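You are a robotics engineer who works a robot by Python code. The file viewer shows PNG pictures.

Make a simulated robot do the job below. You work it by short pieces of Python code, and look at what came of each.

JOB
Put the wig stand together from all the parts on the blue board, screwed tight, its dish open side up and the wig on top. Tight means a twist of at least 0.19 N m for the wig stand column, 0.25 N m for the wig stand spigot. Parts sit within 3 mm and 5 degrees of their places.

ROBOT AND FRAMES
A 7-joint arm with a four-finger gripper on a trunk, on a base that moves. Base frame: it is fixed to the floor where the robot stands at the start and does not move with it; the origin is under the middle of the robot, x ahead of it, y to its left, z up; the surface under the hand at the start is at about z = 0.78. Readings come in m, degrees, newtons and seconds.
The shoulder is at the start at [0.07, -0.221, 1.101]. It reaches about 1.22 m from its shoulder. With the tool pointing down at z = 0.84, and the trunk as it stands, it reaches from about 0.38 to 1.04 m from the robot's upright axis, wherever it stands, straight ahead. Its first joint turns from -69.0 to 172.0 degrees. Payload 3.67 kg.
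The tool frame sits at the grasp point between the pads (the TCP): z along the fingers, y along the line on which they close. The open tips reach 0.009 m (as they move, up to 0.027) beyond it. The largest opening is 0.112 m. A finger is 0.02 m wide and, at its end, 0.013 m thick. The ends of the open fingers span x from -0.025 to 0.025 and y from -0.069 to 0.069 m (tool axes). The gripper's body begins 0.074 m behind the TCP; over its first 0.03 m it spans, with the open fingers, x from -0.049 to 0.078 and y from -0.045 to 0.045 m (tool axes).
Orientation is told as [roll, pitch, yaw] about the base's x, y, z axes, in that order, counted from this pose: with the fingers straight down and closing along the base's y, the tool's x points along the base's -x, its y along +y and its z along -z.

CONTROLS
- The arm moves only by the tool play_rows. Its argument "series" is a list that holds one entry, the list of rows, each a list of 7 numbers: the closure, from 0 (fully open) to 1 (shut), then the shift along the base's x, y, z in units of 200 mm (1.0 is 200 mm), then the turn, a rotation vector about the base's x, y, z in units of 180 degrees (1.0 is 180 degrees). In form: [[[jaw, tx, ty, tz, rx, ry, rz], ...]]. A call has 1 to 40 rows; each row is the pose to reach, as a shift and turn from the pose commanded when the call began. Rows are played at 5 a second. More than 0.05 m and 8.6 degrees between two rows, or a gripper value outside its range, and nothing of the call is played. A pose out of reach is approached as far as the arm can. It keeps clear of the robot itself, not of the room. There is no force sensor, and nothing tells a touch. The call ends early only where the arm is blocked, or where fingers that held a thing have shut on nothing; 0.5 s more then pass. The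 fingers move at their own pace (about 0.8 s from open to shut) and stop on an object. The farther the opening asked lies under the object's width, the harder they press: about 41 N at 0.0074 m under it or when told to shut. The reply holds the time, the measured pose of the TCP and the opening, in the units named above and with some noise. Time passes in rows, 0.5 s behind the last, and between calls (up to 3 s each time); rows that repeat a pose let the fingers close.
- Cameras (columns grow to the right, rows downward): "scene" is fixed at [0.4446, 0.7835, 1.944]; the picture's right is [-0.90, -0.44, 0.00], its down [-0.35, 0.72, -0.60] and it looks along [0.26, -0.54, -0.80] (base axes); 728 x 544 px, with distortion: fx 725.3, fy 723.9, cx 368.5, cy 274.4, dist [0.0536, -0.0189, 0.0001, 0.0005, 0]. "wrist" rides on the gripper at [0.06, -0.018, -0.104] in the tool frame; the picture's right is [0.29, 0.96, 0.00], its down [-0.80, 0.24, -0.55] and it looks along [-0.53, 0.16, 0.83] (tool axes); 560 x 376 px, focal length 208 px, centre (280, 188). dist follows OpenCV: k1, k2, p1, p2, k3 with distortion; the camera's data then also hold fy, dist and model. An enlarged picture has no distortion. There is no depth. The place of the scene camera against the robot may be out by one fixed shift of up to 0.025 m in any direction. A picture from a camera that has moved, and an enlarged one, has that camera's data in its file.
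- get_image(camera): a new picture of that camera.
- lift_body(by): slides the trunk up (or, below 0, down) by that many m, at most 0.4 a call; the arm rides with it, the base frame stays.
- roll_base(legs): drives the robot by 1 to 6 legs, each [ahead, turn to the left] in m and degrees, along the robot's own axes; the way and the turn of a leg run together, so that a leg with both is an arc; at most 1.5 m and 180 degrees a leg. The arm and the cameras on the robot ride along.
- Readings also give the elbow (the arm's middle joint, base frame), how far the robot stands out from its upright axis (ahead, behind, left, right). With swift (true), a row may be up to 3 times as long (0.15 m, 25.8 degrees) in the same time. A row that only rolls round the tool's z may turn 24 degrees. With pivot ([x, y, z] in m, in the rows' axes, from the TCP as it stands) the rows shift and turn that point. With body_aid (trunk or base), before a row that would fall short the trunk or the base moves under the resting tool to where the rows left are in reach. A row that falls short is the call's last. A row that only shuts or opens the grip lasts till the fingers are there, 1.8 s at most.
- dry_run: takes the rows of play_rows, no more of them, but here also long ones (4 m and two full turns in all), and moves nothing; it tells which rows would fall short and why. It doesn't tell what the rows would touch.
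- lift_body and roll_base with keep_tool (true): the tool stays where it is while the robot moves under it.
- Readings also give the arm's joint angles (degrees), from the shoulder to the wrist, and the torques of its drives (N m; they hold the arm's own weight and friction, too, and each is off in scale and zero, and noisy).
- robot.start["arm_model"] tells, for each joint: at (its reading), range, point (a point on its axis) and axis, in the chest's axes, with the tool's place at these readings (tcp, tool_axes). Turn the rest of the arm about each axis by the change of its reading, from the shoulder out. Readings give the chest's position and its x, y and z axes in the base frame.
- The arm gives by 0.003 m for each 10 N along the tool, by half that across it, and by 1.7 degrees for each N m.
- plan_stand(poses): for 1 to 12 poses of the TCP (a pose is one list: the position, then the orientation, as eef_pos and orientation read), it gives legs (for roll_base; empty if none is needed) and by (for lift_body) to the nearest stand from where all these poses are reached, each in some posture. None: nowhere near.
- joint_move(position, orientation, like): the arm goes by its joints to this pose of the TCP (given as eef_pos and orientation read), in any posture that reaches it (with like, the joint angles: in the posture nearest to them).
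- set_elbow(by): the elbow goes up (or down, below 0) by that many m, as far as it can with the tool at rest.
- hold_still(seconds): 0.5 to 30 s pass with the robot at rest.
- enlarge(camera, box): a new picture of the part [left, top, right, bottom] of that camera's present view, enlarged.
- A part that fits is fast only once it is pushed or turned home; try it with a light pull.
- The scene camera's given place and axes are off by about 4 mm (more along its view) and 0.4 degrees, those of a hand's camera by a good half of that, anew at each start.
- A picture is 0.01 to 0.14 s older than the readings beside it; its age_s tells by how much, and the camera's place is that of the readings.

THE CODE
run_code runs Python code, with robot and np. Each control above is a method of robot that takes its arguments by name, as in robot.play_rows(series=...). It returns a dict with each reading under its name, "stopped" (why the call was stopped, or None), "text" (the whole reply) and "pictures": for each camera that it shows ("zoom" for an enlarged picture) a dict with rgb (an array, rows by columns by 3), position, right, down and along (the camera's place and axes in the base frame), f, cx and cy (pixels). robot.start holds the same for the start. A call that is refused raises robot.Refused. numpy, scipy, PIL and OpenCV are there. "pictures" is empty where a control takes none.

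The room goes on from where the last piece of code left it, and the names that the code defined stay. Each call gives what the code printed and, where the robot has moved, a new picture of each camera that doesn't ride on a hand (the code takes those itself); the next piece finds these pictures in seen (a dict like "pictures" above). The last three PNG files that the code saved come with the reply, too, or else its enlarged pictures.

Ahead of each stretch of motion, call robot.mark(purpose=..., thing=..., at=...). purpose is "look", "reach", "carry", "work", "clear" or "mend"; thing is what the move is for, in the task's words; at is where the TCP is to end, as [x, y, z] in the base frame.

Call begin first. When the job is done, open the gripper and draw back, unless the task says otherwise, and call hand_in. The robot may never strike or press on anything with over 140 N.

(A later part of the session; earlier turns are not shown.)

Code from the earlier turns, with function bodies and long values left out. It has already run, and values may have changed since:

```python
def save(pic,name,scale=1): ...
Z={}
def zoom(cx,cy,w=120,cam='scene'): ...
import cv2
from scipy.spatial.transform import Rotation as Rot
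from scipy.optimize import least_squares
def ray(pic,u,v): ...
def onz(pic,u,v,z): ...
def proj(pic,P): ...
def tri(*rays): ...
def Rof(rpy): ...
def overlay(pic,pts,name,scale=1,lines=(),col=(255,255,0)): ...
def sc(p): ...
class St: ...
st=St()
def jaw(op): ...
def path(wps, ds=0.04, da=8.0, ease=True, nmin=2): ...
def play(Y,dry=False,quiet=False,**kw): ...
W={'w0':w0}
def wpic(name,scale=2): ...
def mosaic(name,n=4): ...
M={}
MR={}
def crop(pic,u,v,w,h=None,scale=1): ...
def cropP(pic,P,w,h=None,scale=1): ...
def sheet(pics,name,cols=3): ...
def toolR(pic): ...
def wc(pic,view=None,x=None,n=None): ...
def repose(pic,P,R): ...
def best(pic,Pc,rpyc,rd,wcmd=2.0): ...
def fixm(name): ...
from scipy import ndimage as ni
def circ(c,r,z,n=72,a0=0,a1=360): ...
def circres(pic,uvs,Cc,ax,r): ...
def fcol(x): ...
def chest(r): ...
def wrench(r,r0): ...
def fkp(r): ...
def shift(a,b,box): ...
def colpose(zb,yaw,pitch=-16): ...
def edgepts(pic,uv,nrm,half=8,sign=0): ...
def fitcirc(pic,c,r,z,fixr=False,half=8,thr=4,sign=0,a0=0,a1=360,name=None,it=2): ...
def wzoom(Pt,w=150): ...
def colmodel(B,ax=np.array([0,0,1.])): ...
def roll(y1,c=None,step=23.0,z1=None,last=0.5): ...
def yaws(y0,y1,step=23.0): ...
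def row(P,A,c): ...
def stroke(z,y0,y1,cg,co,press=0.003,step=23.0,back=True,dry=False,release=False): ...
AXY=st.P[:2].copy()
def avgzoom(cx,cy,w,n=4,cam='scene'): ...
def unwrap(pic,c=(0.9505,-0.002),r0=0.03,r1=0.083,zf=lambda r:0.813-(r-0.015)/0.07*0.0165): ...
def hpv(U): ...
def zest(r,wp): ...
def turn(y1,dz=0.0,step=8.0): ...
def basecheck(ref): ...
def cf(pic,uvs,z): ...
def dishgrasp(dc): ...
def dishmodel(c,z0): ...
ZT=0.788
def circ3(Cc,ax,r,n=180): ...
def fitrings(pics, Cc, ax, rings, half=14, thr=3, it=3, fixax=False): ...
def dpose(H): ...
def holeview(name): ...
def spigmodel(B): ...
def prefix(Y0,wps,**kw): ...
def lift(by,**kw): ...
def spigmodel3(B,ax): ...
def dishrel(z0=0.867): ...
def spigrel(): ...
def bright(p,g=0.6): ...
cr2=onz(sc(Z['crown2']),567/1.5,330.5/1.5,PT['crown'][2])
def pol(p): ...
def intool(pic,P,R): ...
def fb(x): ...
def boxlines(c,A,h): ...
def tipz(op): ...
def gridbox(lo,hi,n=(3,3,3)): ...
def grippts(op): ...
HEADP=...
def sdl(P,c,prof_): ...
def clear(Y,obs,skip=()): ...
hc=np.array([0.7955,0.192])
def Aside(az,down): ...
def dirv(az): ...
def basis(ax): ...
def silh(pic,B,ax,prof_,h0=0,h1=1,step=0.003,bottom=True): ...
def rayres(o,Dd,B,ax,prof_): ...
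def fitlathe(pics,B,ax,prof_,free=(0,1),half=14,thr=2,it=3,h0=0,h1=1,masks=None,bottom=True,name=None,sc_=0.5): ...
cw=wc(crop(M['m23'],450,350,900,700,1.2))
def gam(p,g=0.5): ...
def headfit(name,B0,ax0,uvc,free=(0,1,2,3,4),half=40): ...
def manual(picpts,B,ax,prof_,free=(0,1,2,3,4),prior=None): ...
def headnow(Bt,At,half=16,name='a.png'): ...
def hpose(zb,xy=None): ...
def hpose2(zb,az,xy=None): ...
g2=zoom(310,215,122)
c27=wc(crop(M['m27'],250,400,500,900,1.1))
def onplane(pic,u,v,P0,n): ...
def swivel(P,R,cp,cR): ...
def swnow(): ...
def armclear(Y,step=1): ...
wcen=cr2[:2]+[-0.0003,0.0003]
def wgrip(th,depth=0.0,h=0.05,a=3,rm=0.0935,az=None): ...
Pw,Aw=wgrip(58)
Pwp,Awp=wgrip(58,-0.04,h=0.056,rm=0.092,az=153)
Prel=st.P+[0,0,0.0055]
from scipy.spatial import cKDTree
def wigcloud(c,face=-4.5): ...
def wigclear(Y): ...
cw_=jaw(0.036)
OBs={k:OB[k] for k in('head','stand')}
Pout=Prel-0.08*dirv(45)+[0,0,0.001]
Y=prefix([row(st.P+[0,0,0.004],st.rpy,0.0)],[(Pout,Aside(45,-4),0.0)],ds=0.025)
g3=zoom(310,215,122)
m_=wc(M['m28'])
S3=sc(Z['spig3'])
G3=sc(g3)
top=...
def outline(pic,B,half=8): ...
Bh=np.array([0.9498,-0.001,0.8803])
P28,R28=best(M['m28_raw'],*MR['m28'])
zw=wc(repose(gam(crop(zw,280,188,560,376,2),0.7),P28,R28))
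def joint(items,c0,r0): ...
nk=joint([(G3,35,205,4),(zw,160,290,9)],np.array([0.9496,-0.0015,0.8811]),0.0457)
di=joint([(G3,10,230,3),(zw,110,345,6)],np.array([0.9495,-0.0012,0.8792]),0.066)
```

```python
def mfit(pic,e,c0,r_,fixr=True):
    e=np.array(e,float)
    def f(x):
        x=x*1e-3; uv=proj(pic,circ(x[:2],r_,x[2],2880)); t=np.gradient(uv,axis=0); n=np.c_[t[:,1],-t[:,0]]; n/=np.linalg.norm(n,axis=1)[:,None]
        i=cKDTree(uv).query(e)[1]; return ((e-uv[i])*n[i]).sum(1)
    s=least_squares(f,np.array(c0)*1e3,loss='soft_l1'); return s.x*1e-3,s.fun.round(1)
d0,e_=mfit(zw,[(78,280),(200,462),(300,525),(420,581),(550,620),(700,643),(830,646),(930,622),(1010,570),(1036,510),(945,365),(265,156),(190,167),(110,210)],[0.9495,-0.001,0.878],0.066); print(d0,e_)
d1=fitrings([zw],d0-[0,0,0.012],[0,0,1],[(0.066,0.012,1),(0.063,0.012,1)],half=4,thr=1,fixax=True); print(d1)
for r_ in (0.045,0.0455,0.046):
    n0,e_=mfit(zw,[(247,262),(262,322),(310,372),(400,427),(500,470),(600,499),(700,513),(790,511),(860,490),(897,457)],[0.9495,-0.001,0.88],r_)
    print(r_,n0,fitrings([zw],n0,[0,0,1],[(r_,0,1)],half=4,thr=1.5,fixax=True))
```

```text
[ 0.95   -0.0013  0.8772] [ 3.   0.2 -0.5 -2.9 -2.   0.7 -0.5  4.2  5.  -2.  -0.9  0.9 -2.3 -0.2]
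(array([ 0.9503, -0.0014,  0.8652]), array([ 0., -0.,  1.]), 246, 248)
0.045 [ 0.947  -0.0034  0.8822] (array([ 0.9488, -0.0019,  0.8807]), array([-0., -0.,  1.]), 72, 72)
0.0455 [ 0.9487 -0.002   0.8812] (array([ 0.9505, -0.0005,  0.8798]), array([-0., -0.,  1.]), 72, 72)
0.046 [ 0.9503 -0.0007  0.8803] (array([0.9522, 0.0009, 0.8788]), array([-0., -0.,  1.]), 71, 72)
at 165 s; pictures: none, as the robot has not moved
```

```python
Y=path([((0.81,-0.055,0.915),Aside(54,3),jaw(0.07)),((0.765,0.13,0.90),Aside(80,5),jaw(0.04)),((0.762,0.332,0.875),Aside(112,5),cw_),((0.755,0.318,0.853),Aside(142,4),cw_),(Pwp+[0.002,0,0],Awp,cw_)],ds=0.035,da=7)
clear(Y,OBs); wigclear(Y); armclear(Y[-9:],1); r=play(np.r_[Y,[row(Pw,Aw,0.7)]],dry=True)
if 'every row' in r['text']:
    robot.mark(purpose='reach',thing='wig',at=Pw.round(4).tolist())
    r=play(Y); print(swnow()); wpic('w29'); mosaic('m29'); print(fixm('m29'),st.P)
    save(bright(crop(M['m29'],900,560,1400,1120,0.8),0.5),'c29.png')
```

```text
{'head': (0.0358, 'dist+', 0), 'stand': (0.0281, 'dist+', 0), 'table': (0.0115, 'box', 21)}
wig [206, 194, 176, 146, 116, 87, 63, 44, 35, 34, 32, 33, 27, 29, 34, 33, 33, 32, 26, 8, 15, 19]
0 [0.763 0.32  0.88 ] 106 L 0.82 [0.06  0.045 0.044 0.058 0.059] [83. 66. 51. 46. 49.]
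1 [0.762 0.332 0.875] 113 L 0.85 [0.057 0.038 0.033 0.047 0.052] [86. 70. 58. 54. 57.]
2 [0.761 0.331 0.869] 120 L 0.87 [0.052 0.031 0.023 0.037 0.043] [89. 75. 65. 63. 67.]
3 [0.76  0.329 0.864] 127 L 0.90 [0.052 0.027 0.018 0.03  0.038] [93. 81. 73. 72. 76.]
4 [0.758 0.325 0.859] 133 L 0.92 [0.054 0.028 0.017 0.028 0.037] [98. 87. 81. 81. 85.]
5 [0.756 0.319 0.854] 140 L 0.94 [0.059 0.034 0.022 0.03  0.04 ] [103.  94.  90.  90.  94.]
6 [0.748 0.3   0.849] 147 L 0.95 [0.058 0.035 0.024 0.032 0.038] [108. 101.  97.  98. 102.]
7 [0.739 0.278 0.846] 151 L 0.95 [0.053 0.03  0.02  0.03  0.031] [110. 103. 100. 102. 105.]
8 [0.735 0.266 0.844] 153 L 0.95 [0.05  0.027 0.019 0.027 0.027] [111. 105. 102. 104. 107.]
23 rows; every row is in reach
t 169.9 pos [0.734, 0.2693, 0.8449] ori [1.9, 87.1, -25.2] open 0.0364 stop None
  q [65.3, 31.5, 71.0, 46.6, -3.4, -97.4, 51.4] tau [50.23, 7.82, 10.89, -1.35, 1.19, -1.05, 0.16] elbow [0.6612, -0.1039, 1.1463] chest [0.0007, -0.001, 1.3505]
66.37977660323591
mosaic m29 6.2 s [0. 0. 0.] (829.9, 1120.0, 752.0) (829.9, 1120.0, 752.0)
(array([0.7345, 0.2677, 0.8447]), array([  0.9459,  86.9702, -26.1297])) [0.7347 0.2665 0.844 ]
at 170 s; pictures: scene, w29.png, c29.png
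```

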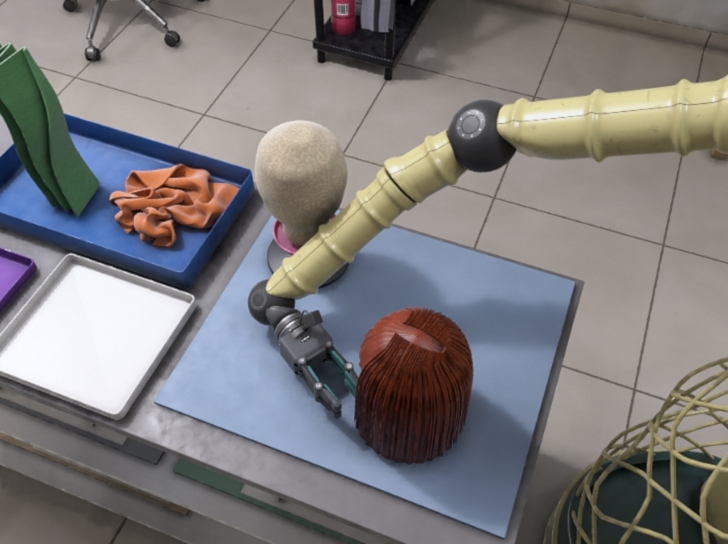

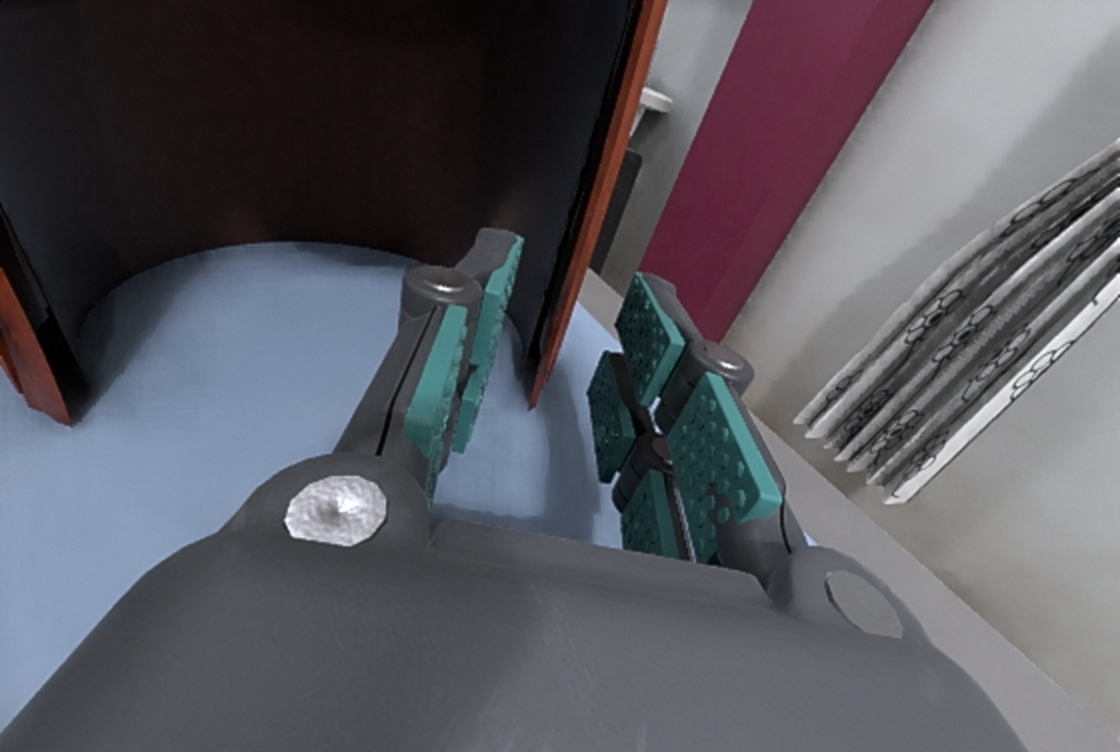

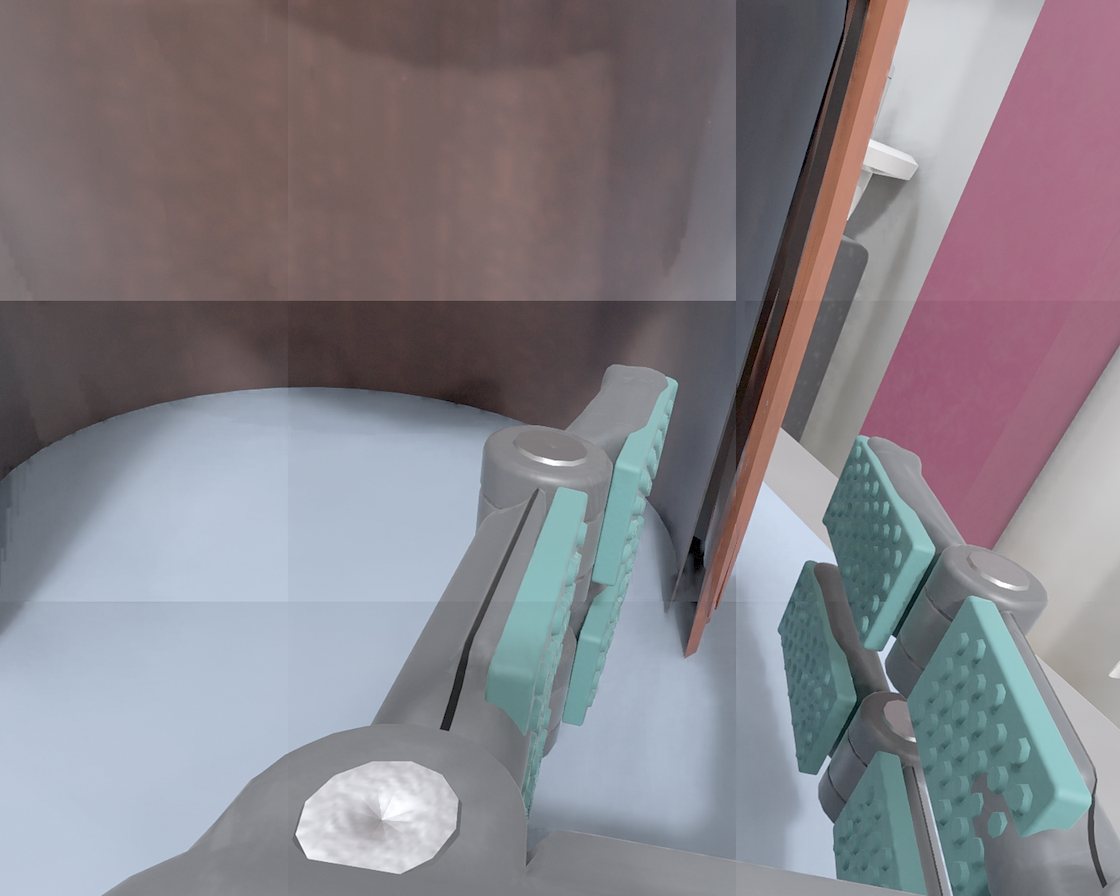

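```python
mc=wc(repose(M['m29'],st.P,toolR(M['m29']))); mb=wc(M['m29']); c29=wc(crop(M['m29'],900,560,1400,1120,0.8))
eo=tri(ray(c29,687,657),ray(cw,930,402),ray(c27,435,778)); print(eo,pol(eo[0]))
for z in (0.787,0.788,0.789): print(z,fitcirc(mb,wcen,0.0885,z,half=14,a0=120,a1=300,sign=-1))
print('corners',[pol(onz(mb,*uv,ZT))[:2] for uv in [(142,852),(1061,820),(1036,766),(178,775)]])
wcc=fitcirc(mc,wcen,0.0885,ZT-0.0007,half=14,a0=120,a1=300,sign=-1,fixr=True); print(wcc, 'edge',onz(mc,1061,820,ZT-0.0007)-onz(mb,1061,820,ZT))
print('stand',shift(Z['hs'],zoom(303,190,200),(190,20,520,260)))
```

```text
(array([0.6984, 0.2888, 0.789 ]), [np.float64(0.0005204419346506657), np.float64(0.000584928419466502), np.float64(0.00021366658213222854)]) [ 0.0984 43.2265  0.789 ]
0.787 (array([0.6247, 0.2207]), np.float64(0.08760537143313324), 123)
0.788 (array([0.6263, 0.2206]), np.float64(0.08689313301973746), 123)
0.789 (array([0.6278, 0.2205]), np.float64(0.08620849286189887), 123)
corners [array([  0.0966, -54.0857]), array([ 0.0986, 43.8259]), array([ 0.087 , 53.0217]), array([  0.0875, -63.4093])]
(array([0.6281, 0.2199]), 0.0885, 92) edge [ 0.0002 -0.0012 -0.0007]
stand (array([-0.0181,  0.0068], dtype=float32), 0.9973646998405457)
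at 170 s; pictures: 541_zoom.png
```

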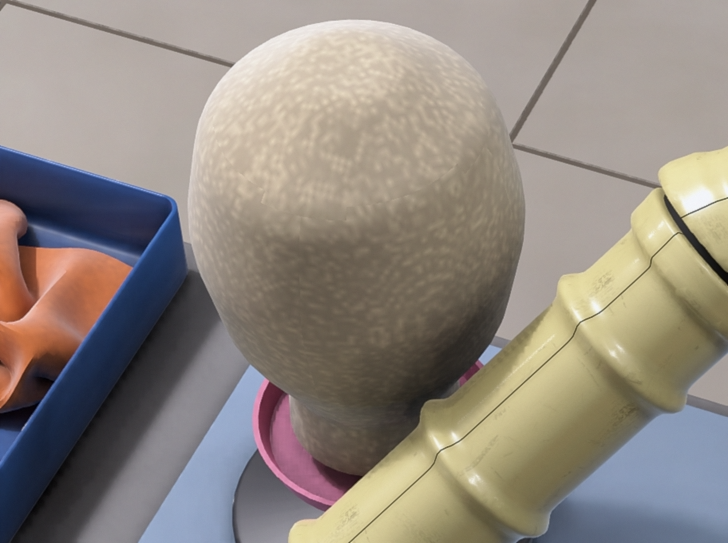

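```python
wcen=np.array([0.6265,0.2208]); wcm=wcen+[0.0002,-0.0012]
Aw=Aside(144,3); Rw=Rof(Aw); tipc=np.r_[wcm,ZT+0.048]+0.0905*dirv(59.5); Pw=tipc-0.0262*Rw[:,2]; print(Pw)
Y=path([(Pw,Aw,jaw(0.026))],ds=0.012,da=3); wigclear(Y); armclear(Y[-1:])
r=play(np.r_[Y,[row(Pw,Aw,jaw(0.015))]]); r_in=r; mosaic('m30'); print(fixm('m30'),st.P); zA=zoom(415,385,200)
r=play([row(Pw,Aw,1.0)]); print(wrench(r,r_in)); mosaic('m31'); print(fixm('m31'),st.P); zB=zoom(415,385,200)
save(bright(crop(M['m30'],800,600,1600,1100,0.7),0.6),'c30.png'); save(bright(crop(M['m31'],800,600,1600,1100,0.7),0.6),'c31.png'); sheet([zA,zB],'zz.png',2)
```

```text
[0.6938 0.2822 0.8374]
wig [16, 10, 7, 4, 2, 1]
0 [0.694 0.282 0.837] 144 L 0.90 [0.056 0.045 0.039 0.042 0.047] [102.  92.  87.  88.  92.]
t 172.6 pos [0.6934, 0.2829, 0.8371] ori [1.7, 87.2, -34.1] open 0.0153 stop None
  q [64.5, 37.0, 71.7, 60.0, 0.2, -82.2, 50.8] tau [46.58, 8.74, 12.91, 0.92, 1.13, -1.1, 0.15] elbow [0.6642, -0.1572, 1.1527] chest [0.0008, -0.001, 1.3505]
mosaic m30 7.1 s [0. 0. 0.] (829.9, 1120.0, 752.0) (829.9, 1120.0, 752.0)
(array([0.6937, 0.2825, 0.8373]), array([  1.2309,  87.1021, -34.651 ])) [0.6938 0.2822 0.8374]
t 173.2 pos [0.6915, 0.284, 0.8374] ori [3.5, 87.3, -32.2] open 0.0109 stop None
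  q [64.5, 37.0, 71.7, 60.2, 0.2, -82.1, 50.8] tau [47.58, 9.05, 13.42, 0.81, 1.47, -1.19, 0.24] elbow [0.6637, -0.1565, 1.1533] chest [0.0008, -0.0009, 1.3505]
(array([-0.7, -0.2, -1.3]), array([ 1.  ,  0.31,  0.51, -0.11,  0.34, -0.09,  0.09]))
mosaic m31 6.7 s [0. 0. 0.] (829.9, 1120.0, 752.0) (829.9, 1120.0, 752.0)
(array([0.693 , 0.283 , 0.8375]), array([  2.0047,  87.1103, -33.8331])) [0.6938 0.2822 0.8374]
at 173 s; pictures: scene, c30.png, c31.png, zz.png
```

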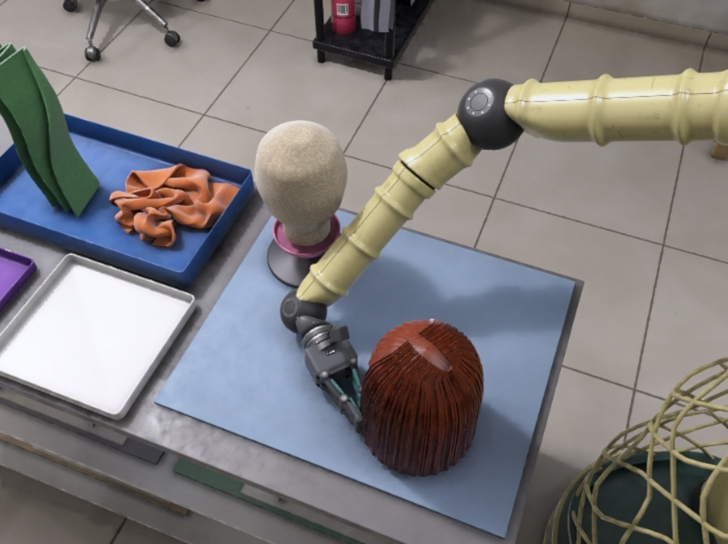

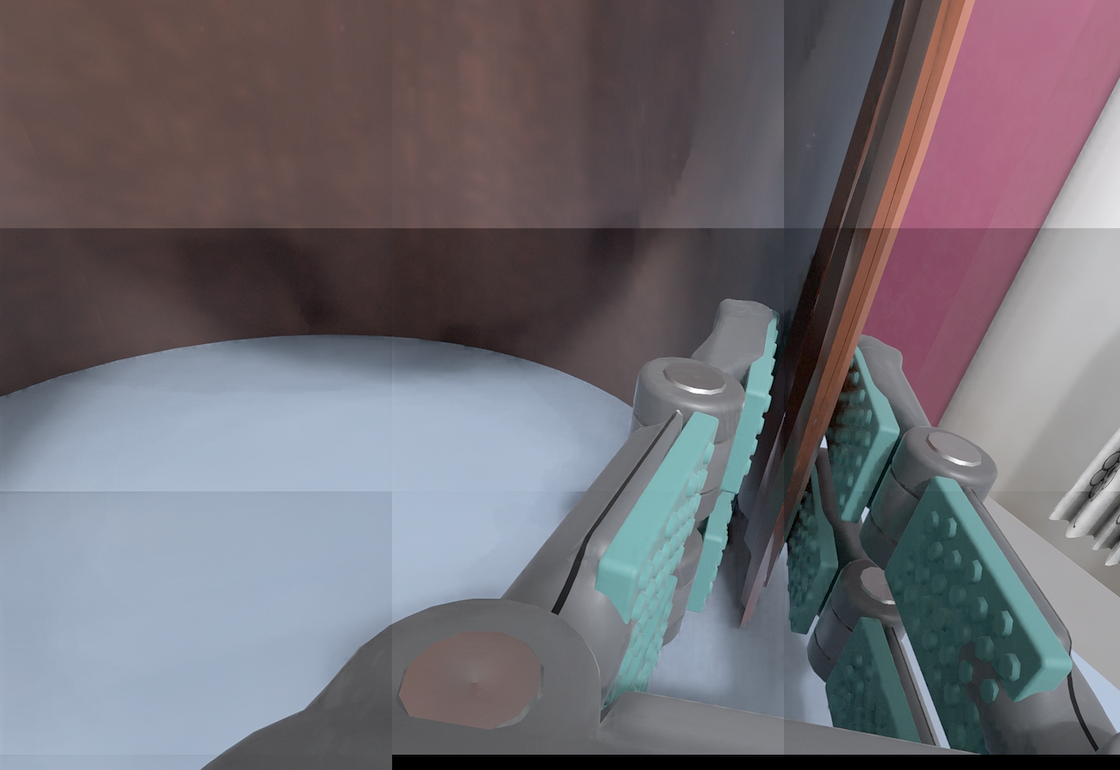

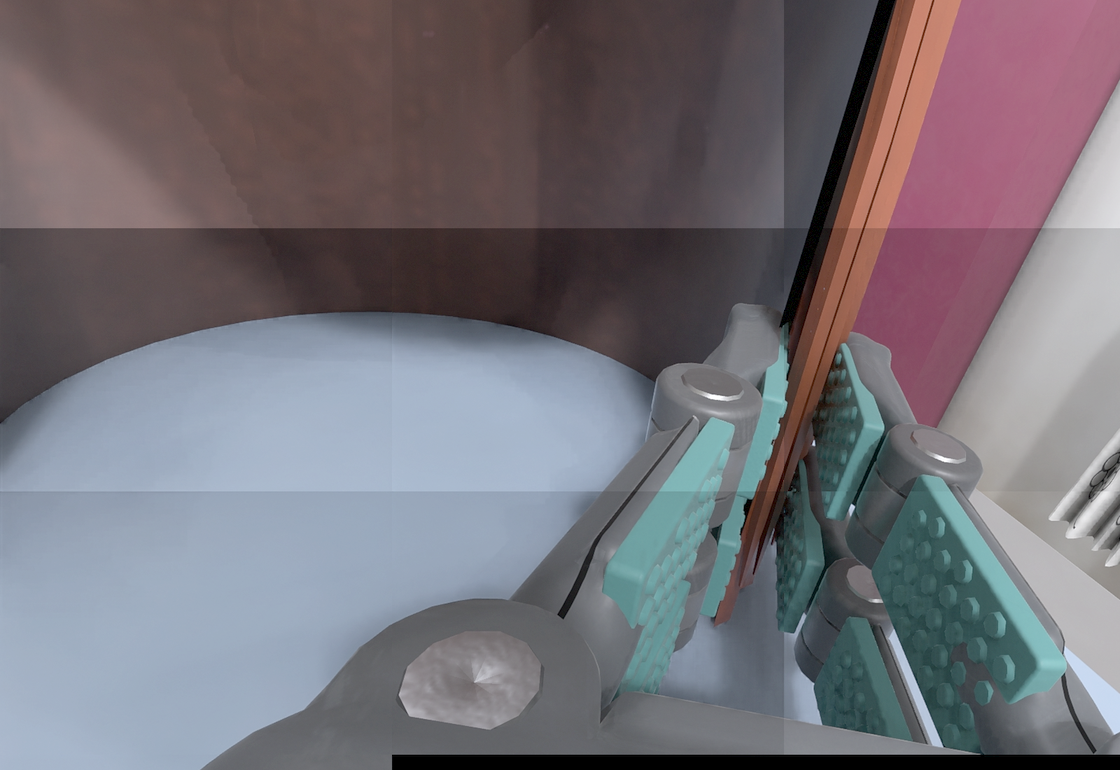

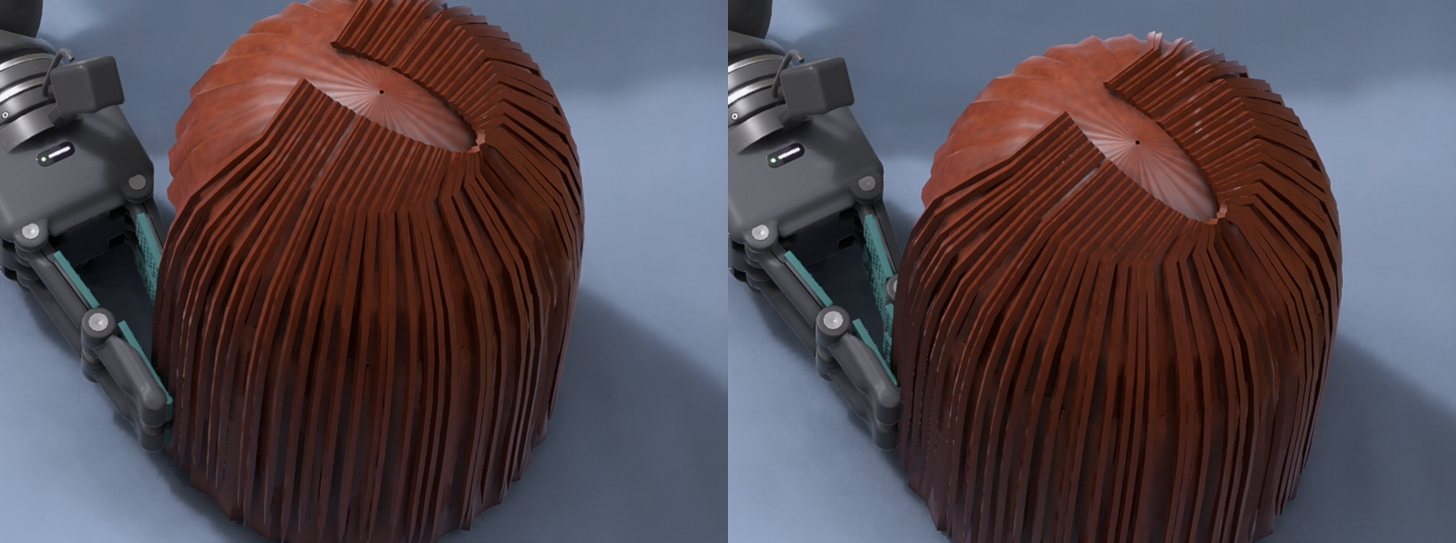

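```python
P31,R31=best(M['m31_raw'],*MR['m31'])
cr3=onz(sc(zB),1137.5-728,142.5,cr2[2]); crA=onz(sc(zA),381,91.5,cr2[2]); print(crA,cr3)
azof=lambda v:np.degrees(np.arctan2(v[1],v[0]))
print('turn',azof(onz(sc(zB),1222-728,213,1.037)-onz(sc(zB),(1104+1069)/2-728,(88+113)/2,1.037))-azof(onz(sc(zA),481,140,1.037)-onz(sc(zA),(330+302)/2,(45+79)/2,1.037)))
mb=wc(M['m31']); c_,r_,n_=fitcirc(mb,cr3,0.087,ZT,half=20,a0=90,a1=280,sign=-1); print(c_,r_,n_)
Wc,Wax,n1,n2=fitrings([mb],np.r_[c_,ZT],[0,0,1],[(0.087,0,1)],half=8,thr=6); print(Wc,Wax,n1,n2)
Wt=R31.T@(np.r_[c_,ZT]-P31); Wat=R31.T@np.array([0,0,1.]); print('wig bottom centre in hand',Wt,'axis at finger level',Wt+0.0495*Wat)
face_t=-4.5-17-144
op=0.0109; cen=(Wt+0.0495*Wat)
corner=np.array([-op/2-0.013,0.0265]); d=corner-cen[1:]; print('finger corner from wig axis',d,np.linalg.norm(d))
kn=np.array([-op/2-0.0153,0.0265-0.047]); print('knuckle',np.linalg.norm(kn-cen[1:])-0.008, 'inner pad plane from axis',-cen[1]-op/2,'outer',-cen[1]+op/2)
```

```text
[0.6243 0.2183 1.037 ] [0.6043 0.2354 1.037 ]
turn -15.667516834147676
[0.6033 0.2353] 0.08781163418192586 134
[0.6021 0.2359 0.7886] [-0.0087  0.0042  1.    ] 38 38
wig bottom centre in hand [-0.047  -0.0912  0.0472] axis at finger level [ 0.0024 -0.0911  0.0447]
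finger corner from wig axis [ 0.0727 -0.0182] 0.07492864633885112
knuckle 0.0879356343165894 inner pad plane from axis 0.08568834910297984 outer 0.09658834910297984
at 173 s; pictures: none, as the robot has not moved
```

```python
CORN=np.array([0.025,0,0.0265])
c0=st.P+st.R@CORN; print(c0,c0[2]-ZT)
def gpose(c,az,a,c_):
    A=Aside(az,a); return row(c-Rof(A)@CORN,A,c_)
cH=np.r_[c0[:2],ZT+0.136]; cM=np.r_[c0[:2],ZT+0.124]; oj=jaw(0.021)
yH=gpose(cH,144,25,oj); robot.mark(purpose='reach',thing='wig',at=yH[:3].round(4).tolist())
u=np.array([0.08,0.26,0.46,0.66,0.83,0.94,1.0])
Y=np.array([row(st.P,st.rpy,oj)]+[gpose(c0+(cM-c0)*t,144,3+22*t,oj) for t in u])
clear(np.r_[Y,[yH]],OBs); armclear(np.r_[Y[-3:],[yH]]); r=play(np.r_[Y,[yH]],dry=True)
if 'every row' in r['text']:
    r=play(Y); zC=zoom(415,385,200); print(shift(zB,zC,(330,80,520,260)),swnow()); wpic('w32',0); save(bright(W['w32'],0.6),'w32.png',2); save(zC,'zC.png',1.5)
```

```text
[0.6713 0.2985 0.861 ] 0.07295003758199148
{'head': (0.0571, 'ball', 8), 'stand': (0.0522, 'ball', 0), 'table': (0.0049, 'box', 0)}
0 [0.699 0.279 0.89 ] 144 L 0.84 [0.059 0.04  0.023 0.025 0.036] [84. 73. 70. 75. 83.]
1 [0.699 0.278 0.897] 144 L 0.83 [0.06  0.044 0.026 0.025 0.036] [82. 71. 68. 74. 82.]
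2 [0.699 0.278 0.901] 144 L 0.82 [0.061 0.046 0.028 0.026 0.036] [81. 70. 67. 73. 82.]
3 [0.699 0.278 0.913] 144 L 0.82 [0.06  0.047 0.029 0.027 0.034] [81. 70. 67. 73. 82.]
9 rows; every row is in reach
t 175.5 pos [0.6992, 0.2783, 0.9028] ori [-0.5, 65.1, -36.2] open 0.0208 stop None
  q [79.8, 43.9, 63.6, 77.9, -13.9, -63.5, 62.7] tau [46.24, 3.88, 15.24, 0.0, 1.06, -0.76, 0.21] elbow [0.6966, -0.2013, 1.2662] chest [0.0008, -0.0, 1.3514]
(array([-1.1496, -0.434 ], dtype=float32), 0.9914568066596985) 66.19553432597614
at 176 s; pictures: scene, w32.png, zC.png
```

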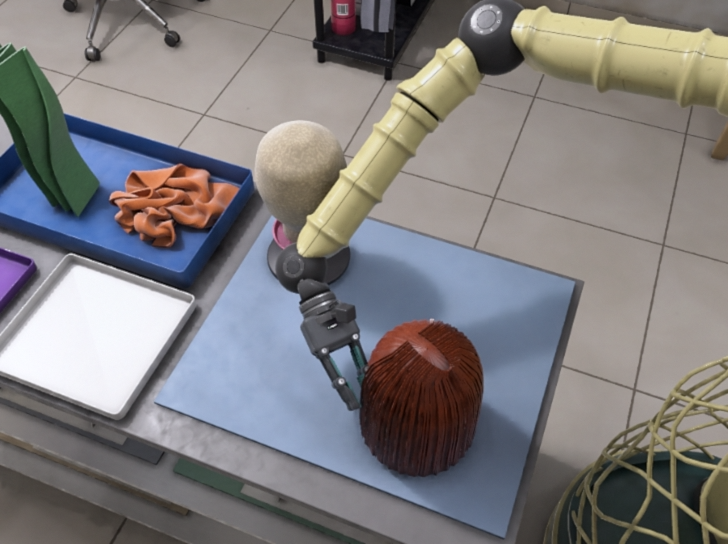

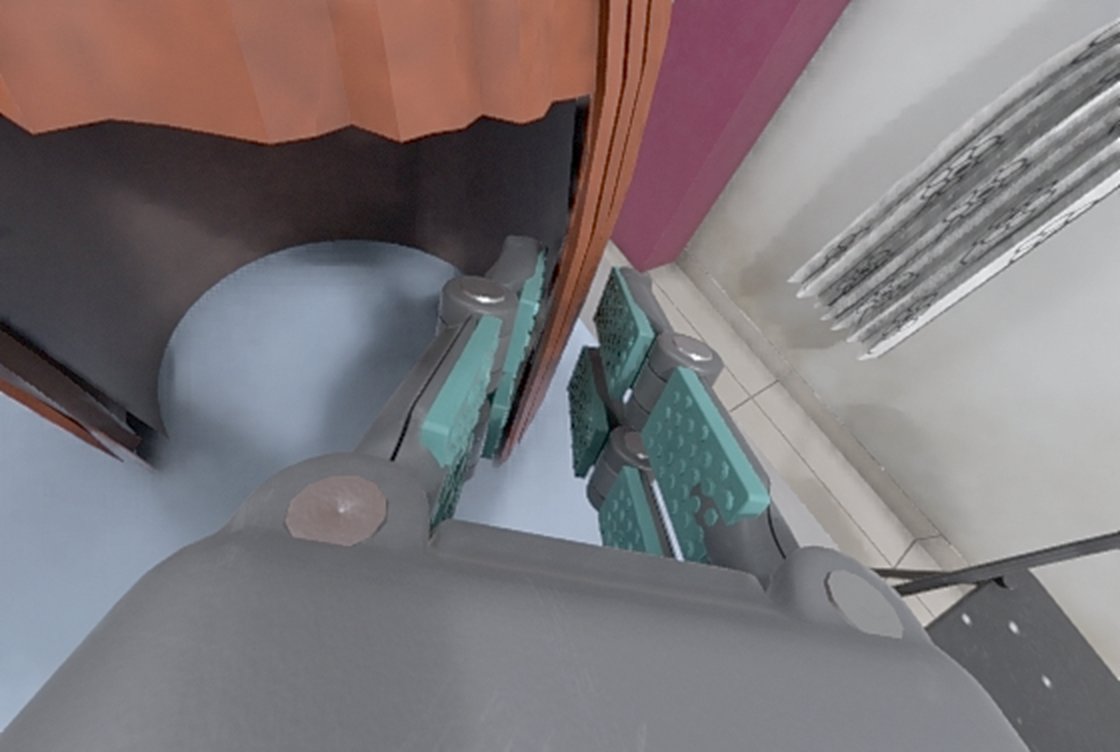

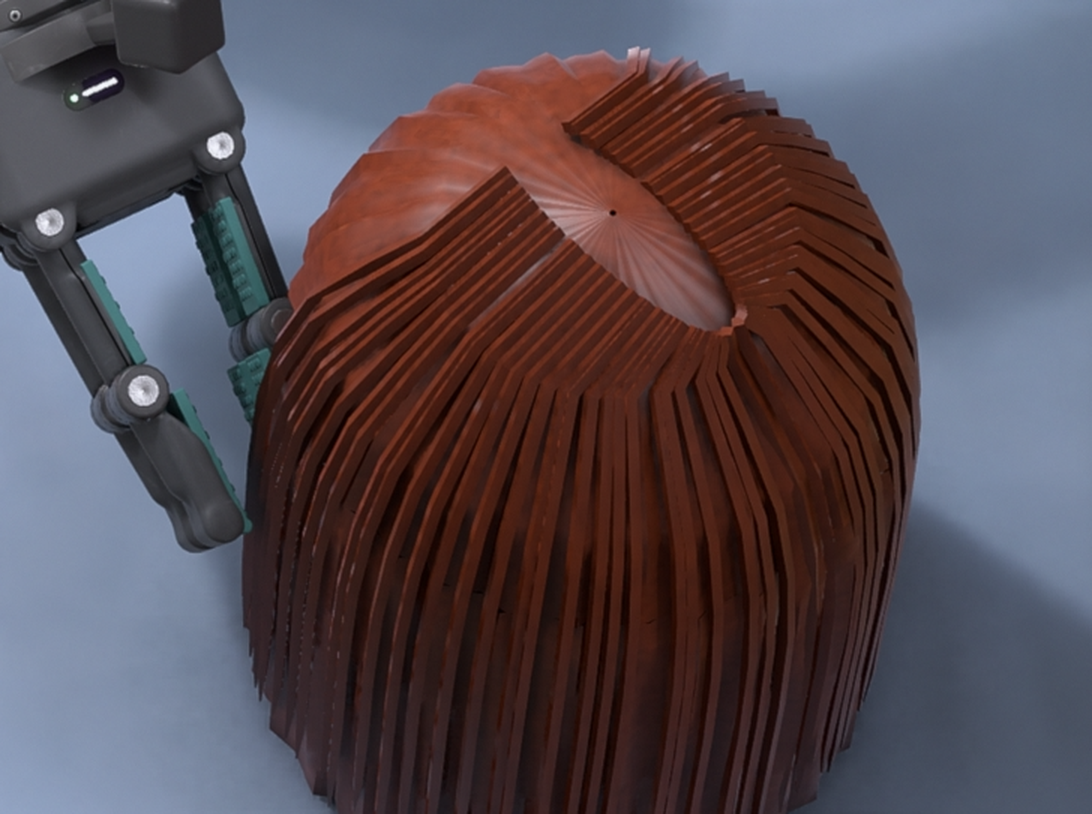

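```python
r=play([gpose(cM+(cH-cM)*t,144,25,j) for t,j in ((0.45,oj),(0.85,jaw(0.019)),(1,jaw(0.017)))]); r_in=r
zD=zoom(415,385,200); sD=shift(zC,zD,(330,80,520,260)); print(sD)
if np.abs(sD[0]).max()<3:
    r=play([row(st.P,st.rpy,1.0)]); zE=zoom(415,385,200); sE=shift(zD,zE,(330,80,520,260)); print(sE)
    if r['opening']>0.007 and np.abs(sE[0]).max()<25:
        robot.mark(purpose='carry',thing='wig',at=[0.975,-0.10,1.04])
        r=play(path([(st.P+[0,0,0.02],st.rpy,1.0)],ds=0.009)); print(wrench(r,r_in))
    zF=zoom(420,385,240); mosaic('m33'); print(fixm('m33'),st.P); save(zF,'zF.png',1.5); save(bright(M['m33'],0.6),'w33.png',0.5)
```

```text
t 176.6 pos [0.6971, 0.2799, 0.9145] ori [0.5, 65.0, -35.3] open 0.0166 stop None
  q [81.0, 44.5, 63.3, 79.0, -14.0, -63.2, 63.1] tau [46.85, 3.3, 16.04, -0.13, 1.21, -0.72, 0.14] elbow [0.6976, -0.2027, 1.2745] chest [0.0006, -0.0001, 1.3514]
(array([0.0002, 0.0016], dtype=float32), 0.9998564124107361)
t 177.3 pos [0.697, 0.2801, 0.9148] ori [1.4, 65.1, -34.5] open 0.0072 stop None
  q [80.9, 44.5, 63.4, 79.1, -13.9, -63.0, 62.8] tau [45.83, 3.85, 15.45, 0.63, 1.15, -0.72, 0.37] elbow [0.6924, -0.2022, 1.2753] chest [0.0007, -0.0001, 1.3514]
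(array([-16.2578, -11.2262], dtype=float32), 0.8567531108856201)
t 178.6 pos [0.6987, 0.2797, 0.9339] ori [0.1, 64.8, -35.8] open 0.0072 stop None
  q [82.7, 45.4, 63.5, 80.9, -14.5, -63.0, 65.2] tau [47.49, 3.31, 16.85, -0.02, 1.66, -0.9, 0.39] elbow [0.6956, -0.2125, 1.2813] chest [0.0019, -0.0011, 1.348]
(array([ 0.1, -0.2, -2.1]), array([ 0.64,  0.01,  0.81,  0.11,  0.45, -0.18,  0.25]))
mosaic m33 10.1 s [0. 0. 0.] (829.9, 1120.0, 752.0) (829.9, 1120.0, 752.0)
(array([0.6987, 0.2788, 0.9331]), array([  0.0764,  64.8573, -35.8283])) [0.6993 0.2782 0.9325]
at 179 s; pictures: scene, zF.png, w33.png
```

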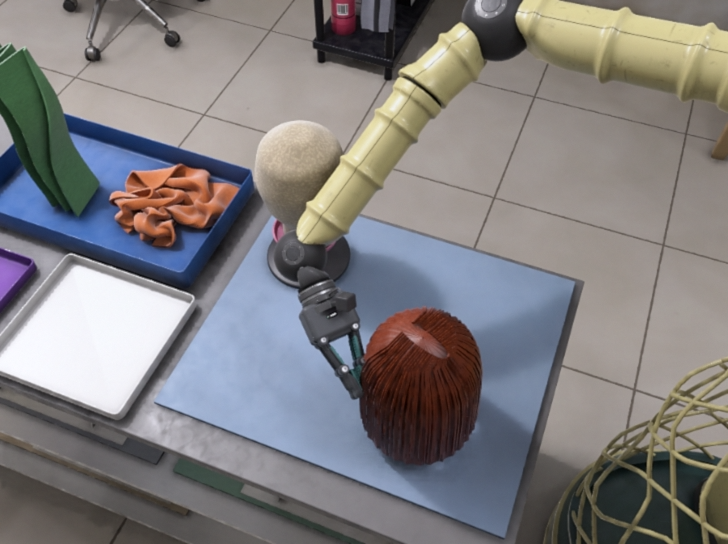

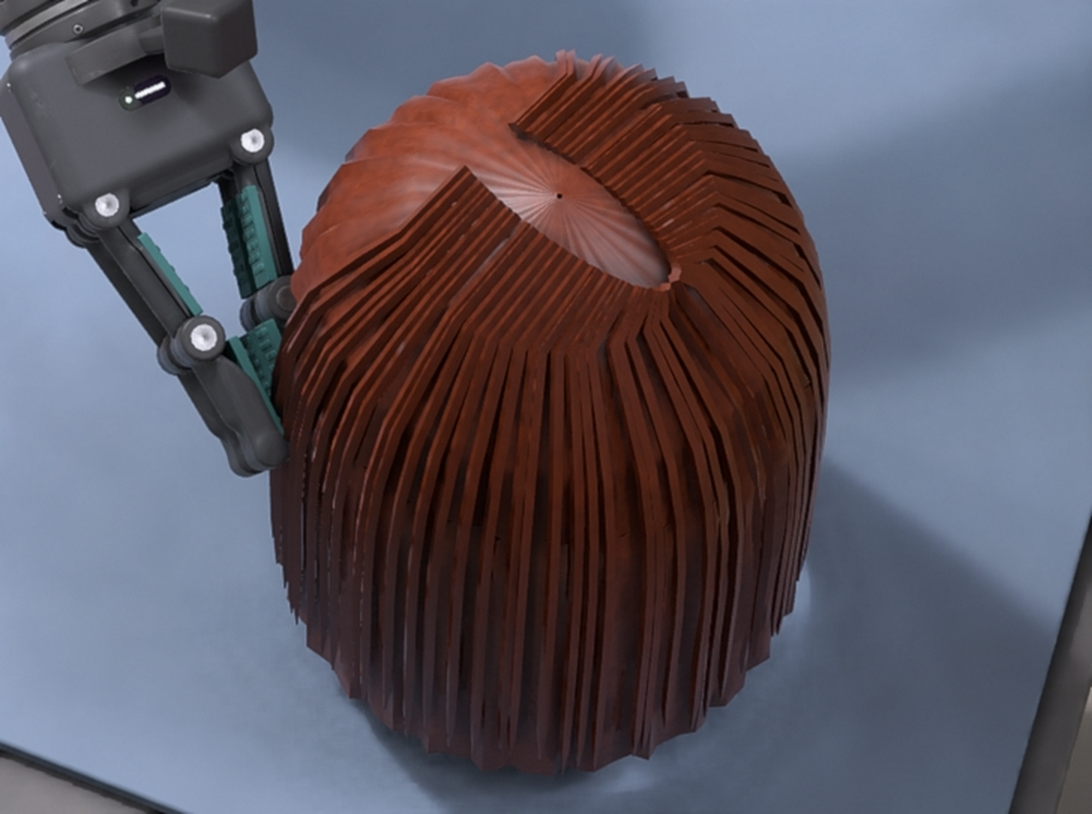

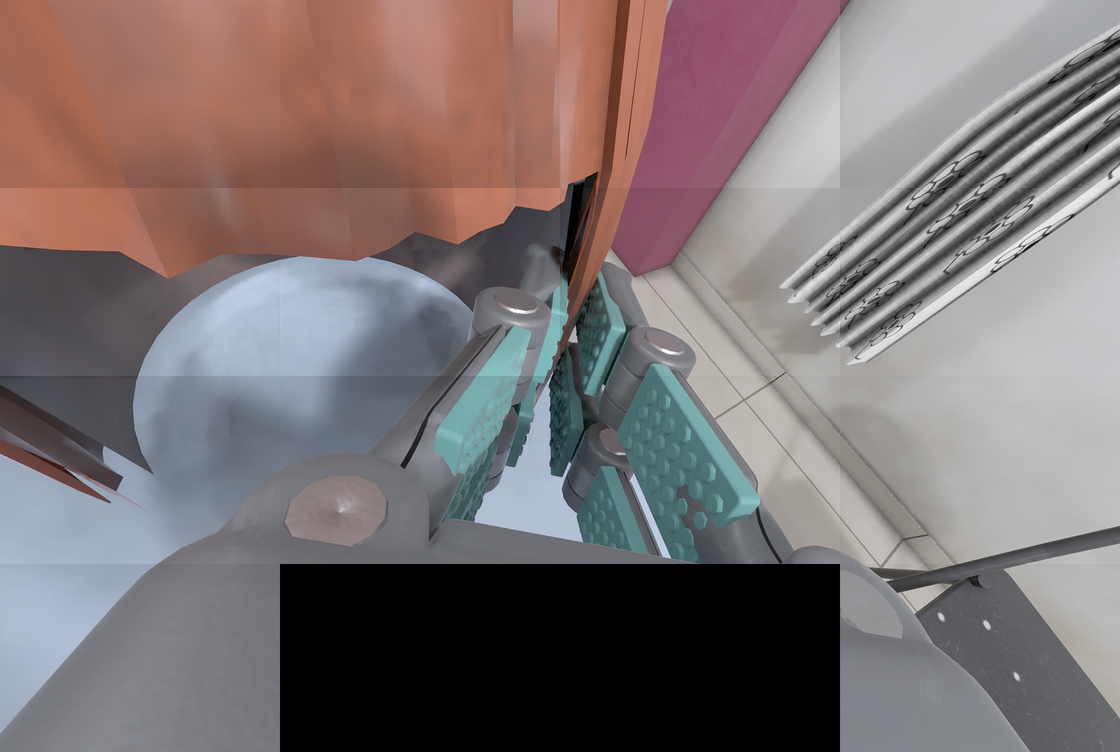

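```python
HW=cr2[2]-ZT
def findcrown(pic,guess,rad=25):
    u,v=proj(pic,guess); g=pic['rgb'].astype(np.float32)[...,0]; s_=pic['f']/np.linalg.norm(guess-pic['position'])*0.0009
    d=cv2.GaussianBlur(g,(0,0),s_*0.7); mn=np.min([ni.shift(d,(3*s_*np.sin(a),3*s_*np.cos(a)),order=1,mode='nearest') for a in np.arange(0,6.28,0.5)],0)-d
    x0,y0=int(u-rad),int(v-rad); sub=mn[y0:y0+2*rad,x0:x0+2*rad]; y,x=np.unravel_index(sub.argmax(),sub.shape); x+=x0;y+=y0
    k=int(2*s_)+1; w_=np.clip(np.median(g[y-2*k:y+2*k+1,x-2*k:x+2*k+1])*0.75-g[y-k:y+k+1,x-k:x+k+1],0,None); cy,cx=ni.center_of_mass(w_)
    return np.array([x-k+cx+0.5,y-k+cy+0.5])
def wigfit(mw,zs,B0,ax0,half=20,rin=0.087,crown=None):
    B=np.array(B0,float);ax=np.array(ax0,float); cu=findcrown(zs,B+HW*ax) if crown is None else crown
    for k in range(4):
        uv=proj(mw,circ3(B,ax,rin,240)); n=proj(mw,circ3(B,ax,rin*1.01,240))-uv; n/=np.linalg.norm(n,axis=1)[:,None]; hh=max(4,half/2**k)
        ok=(uv[:,0]>hh)&(uv[:,0]<930)&(uv[:,1]>hh)&(uv[:,1]<940)&((uv[:,0]<400)|(uv[:,1]<640))
        e,sv=edgepts(mw,uv[ok],n[ok],hh); e=e[sv>2]; o=np.array(mw['position']); d=np.array([ray(mw,*p)[1] for p in e])
        def f(x):
            c_=x[:3]*1e-3; a=Rot.from_rotvec(np.r_[x[3:],0]*1e-2).apply(ax); t=(c_-o)@a/(d@a)
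            return np.r_[(np.linalg.norm(o+t[:,None]*d-c_,axis=1)-rin)*1e3,(proj(zs,c_+HW*a)-cu)*0.15]
        s=least_squares(f,np.r_[B*1e3,0,0],loss='soft_l1',f_scale=0.4); B=s.x[:3]*1e-3; ax=Rot.from_rotvec(np.r_[s.x[3:],0]*1e-2).apply(ax)
    print('wig',B,ax,'inl',(np.abs(s.fun)<0.4).sum(),len(s.fun),'crown res px',s.fun[-2:]/0.15,cu); return B,ax
P33,R33=best(M['m33_raw'],*MR['m33']); mb=wc(M['m33'])
print(onz(sc(zF),559/1.5,196/1.5,cr2[2]+0.019))
b0,_=mfit(mb,np.array([(153,473),(134,410),(150,350),(190,303),(240,272),(310,256),(380,262),(430,281),(470,308)])*2,[0.61,0.23,0.806],0.087); print(b0,_)
print(fitrings([mb],b0,[0,0,1],[(0.087,0,1)],half=8,thr=3))
Bw,axw=wigfit(mb,sc(zF),b0,[0,0,1],half=8)
Wt=R33.T@(Bw-P33); Wat=R33.T@axw; print(Wt,Wat)
def inwig(Pt,Wt,Wat):
    d=np.atleast_2d(Pt)-Wt; h=d@Wat; rv=d-h[:,None]*Wat; return np.c_[np.linalg.norm(rv,axis=1),h,rv[:,1]]
op=0.0072
print(inwig([(x,-op/2-0.013,0.0262) for x in (0.025,0.005,-0.005,-0.025)]+[(0.025,-op/2,0.0262)],Wt,Wat))
```

```text
[0.6146 0.2322 1.056 ]
[0.6041 0.2219 0.809 ] [-0.5  2.1  0.2 -1.3 -3.5  0.1  4.1  3.4 -6.7]
(array([0.6074, 0.2245, 0.8121]), array([0.0076, 0.0372, 0.9993]), 88, 92)
wig [0.6062 0.2239 0.8114] [0.0016 0.0273 0.9996] inl 104 110 crown res px [-9.8563  8.8973] [399.6765 120.8882]
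[-0.092  -0.0987  0.0903] [ 0.9112  0.0236 -0.4114]
[[0.0796 0.1349 0.079 ]
 [0.0815 0.1167 0.0794]
 [0.0828 0.1076 0.0796]
 [0.0858 0.0894 0.08  ]
 [0.0925 0.1352 0.0919]]
at 179 s; pictures: none, as the robot has not moved
```

```python
cu=findcrown(sc(zF),np.array([0.6146,0.2322,1.056]),12); print(cu)
for rin in (0.087,0.0878):
    Bw,axw=wigfit(mb,sc(zF),[0.6074,0.2245,0.8121],[0.0076,0.0372,0.9993],half=8,crown=cu,rin=rin)
    Wt=R33.T@(Bw-P33); Wat=R33.T@axw; print(Wt,Wat)
    print(inwig([(x,-op/2-0.013,0.0262) for x in (0.025,0.005,-0.005,-0.025)]+[(0.025,-op/2,0.0262)],Wt,Wat))
overlay(bright(crop(mb,700,700,1400,900,0.8),0.6),[],'o33.png',1,[circ3(Bw,axw,0.0878),circ3(Bw+0.174*axw,axw,0.0905)])
overlay(sc(zF),[Bw+HW*axw],'oF.png',1.5,[circ3(Bw,axw,0.0992)])
```

```text
[373.1412 130.8531]
wig [0.6088 0.2249 0.8125] [0.0181 0.0429 0.9989] inl 103 107 crown res px [-0.0091  0.4981] [373.1412 130.8531]
[-0.0916 -0.0965  0.0885] [ 0.9087  0.0459 -0.4149]
[[0.0742 0.1355 0.0736]
 [0.0764 0.1173 0.0745]
 [0.0778 0.1083 0.0749]
 [0.0812 0.0901 0.0757]
 [0.0871 0.1361 0.0866]]
wig [0.6078 0.2248 0.8105] [0.0213 0.0425 0.9989] inl 103 107 crown res px [0.1635 2.6468] [373.1412 130.8531]
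[-0.0931 -0.0971  0.0901] [ 0.9075  0.0475 -0.4175]
[[0.0745 0.1377 0.0739]
 [0.0768 0.1195 0.0748]
 [0.0782 0.1105 0.0752]
 [0.0817 0.0923 0.0761]
 [0.0874 0.1383 0.0869]]
at 179 s; pictures: o33.png, oF.png
```

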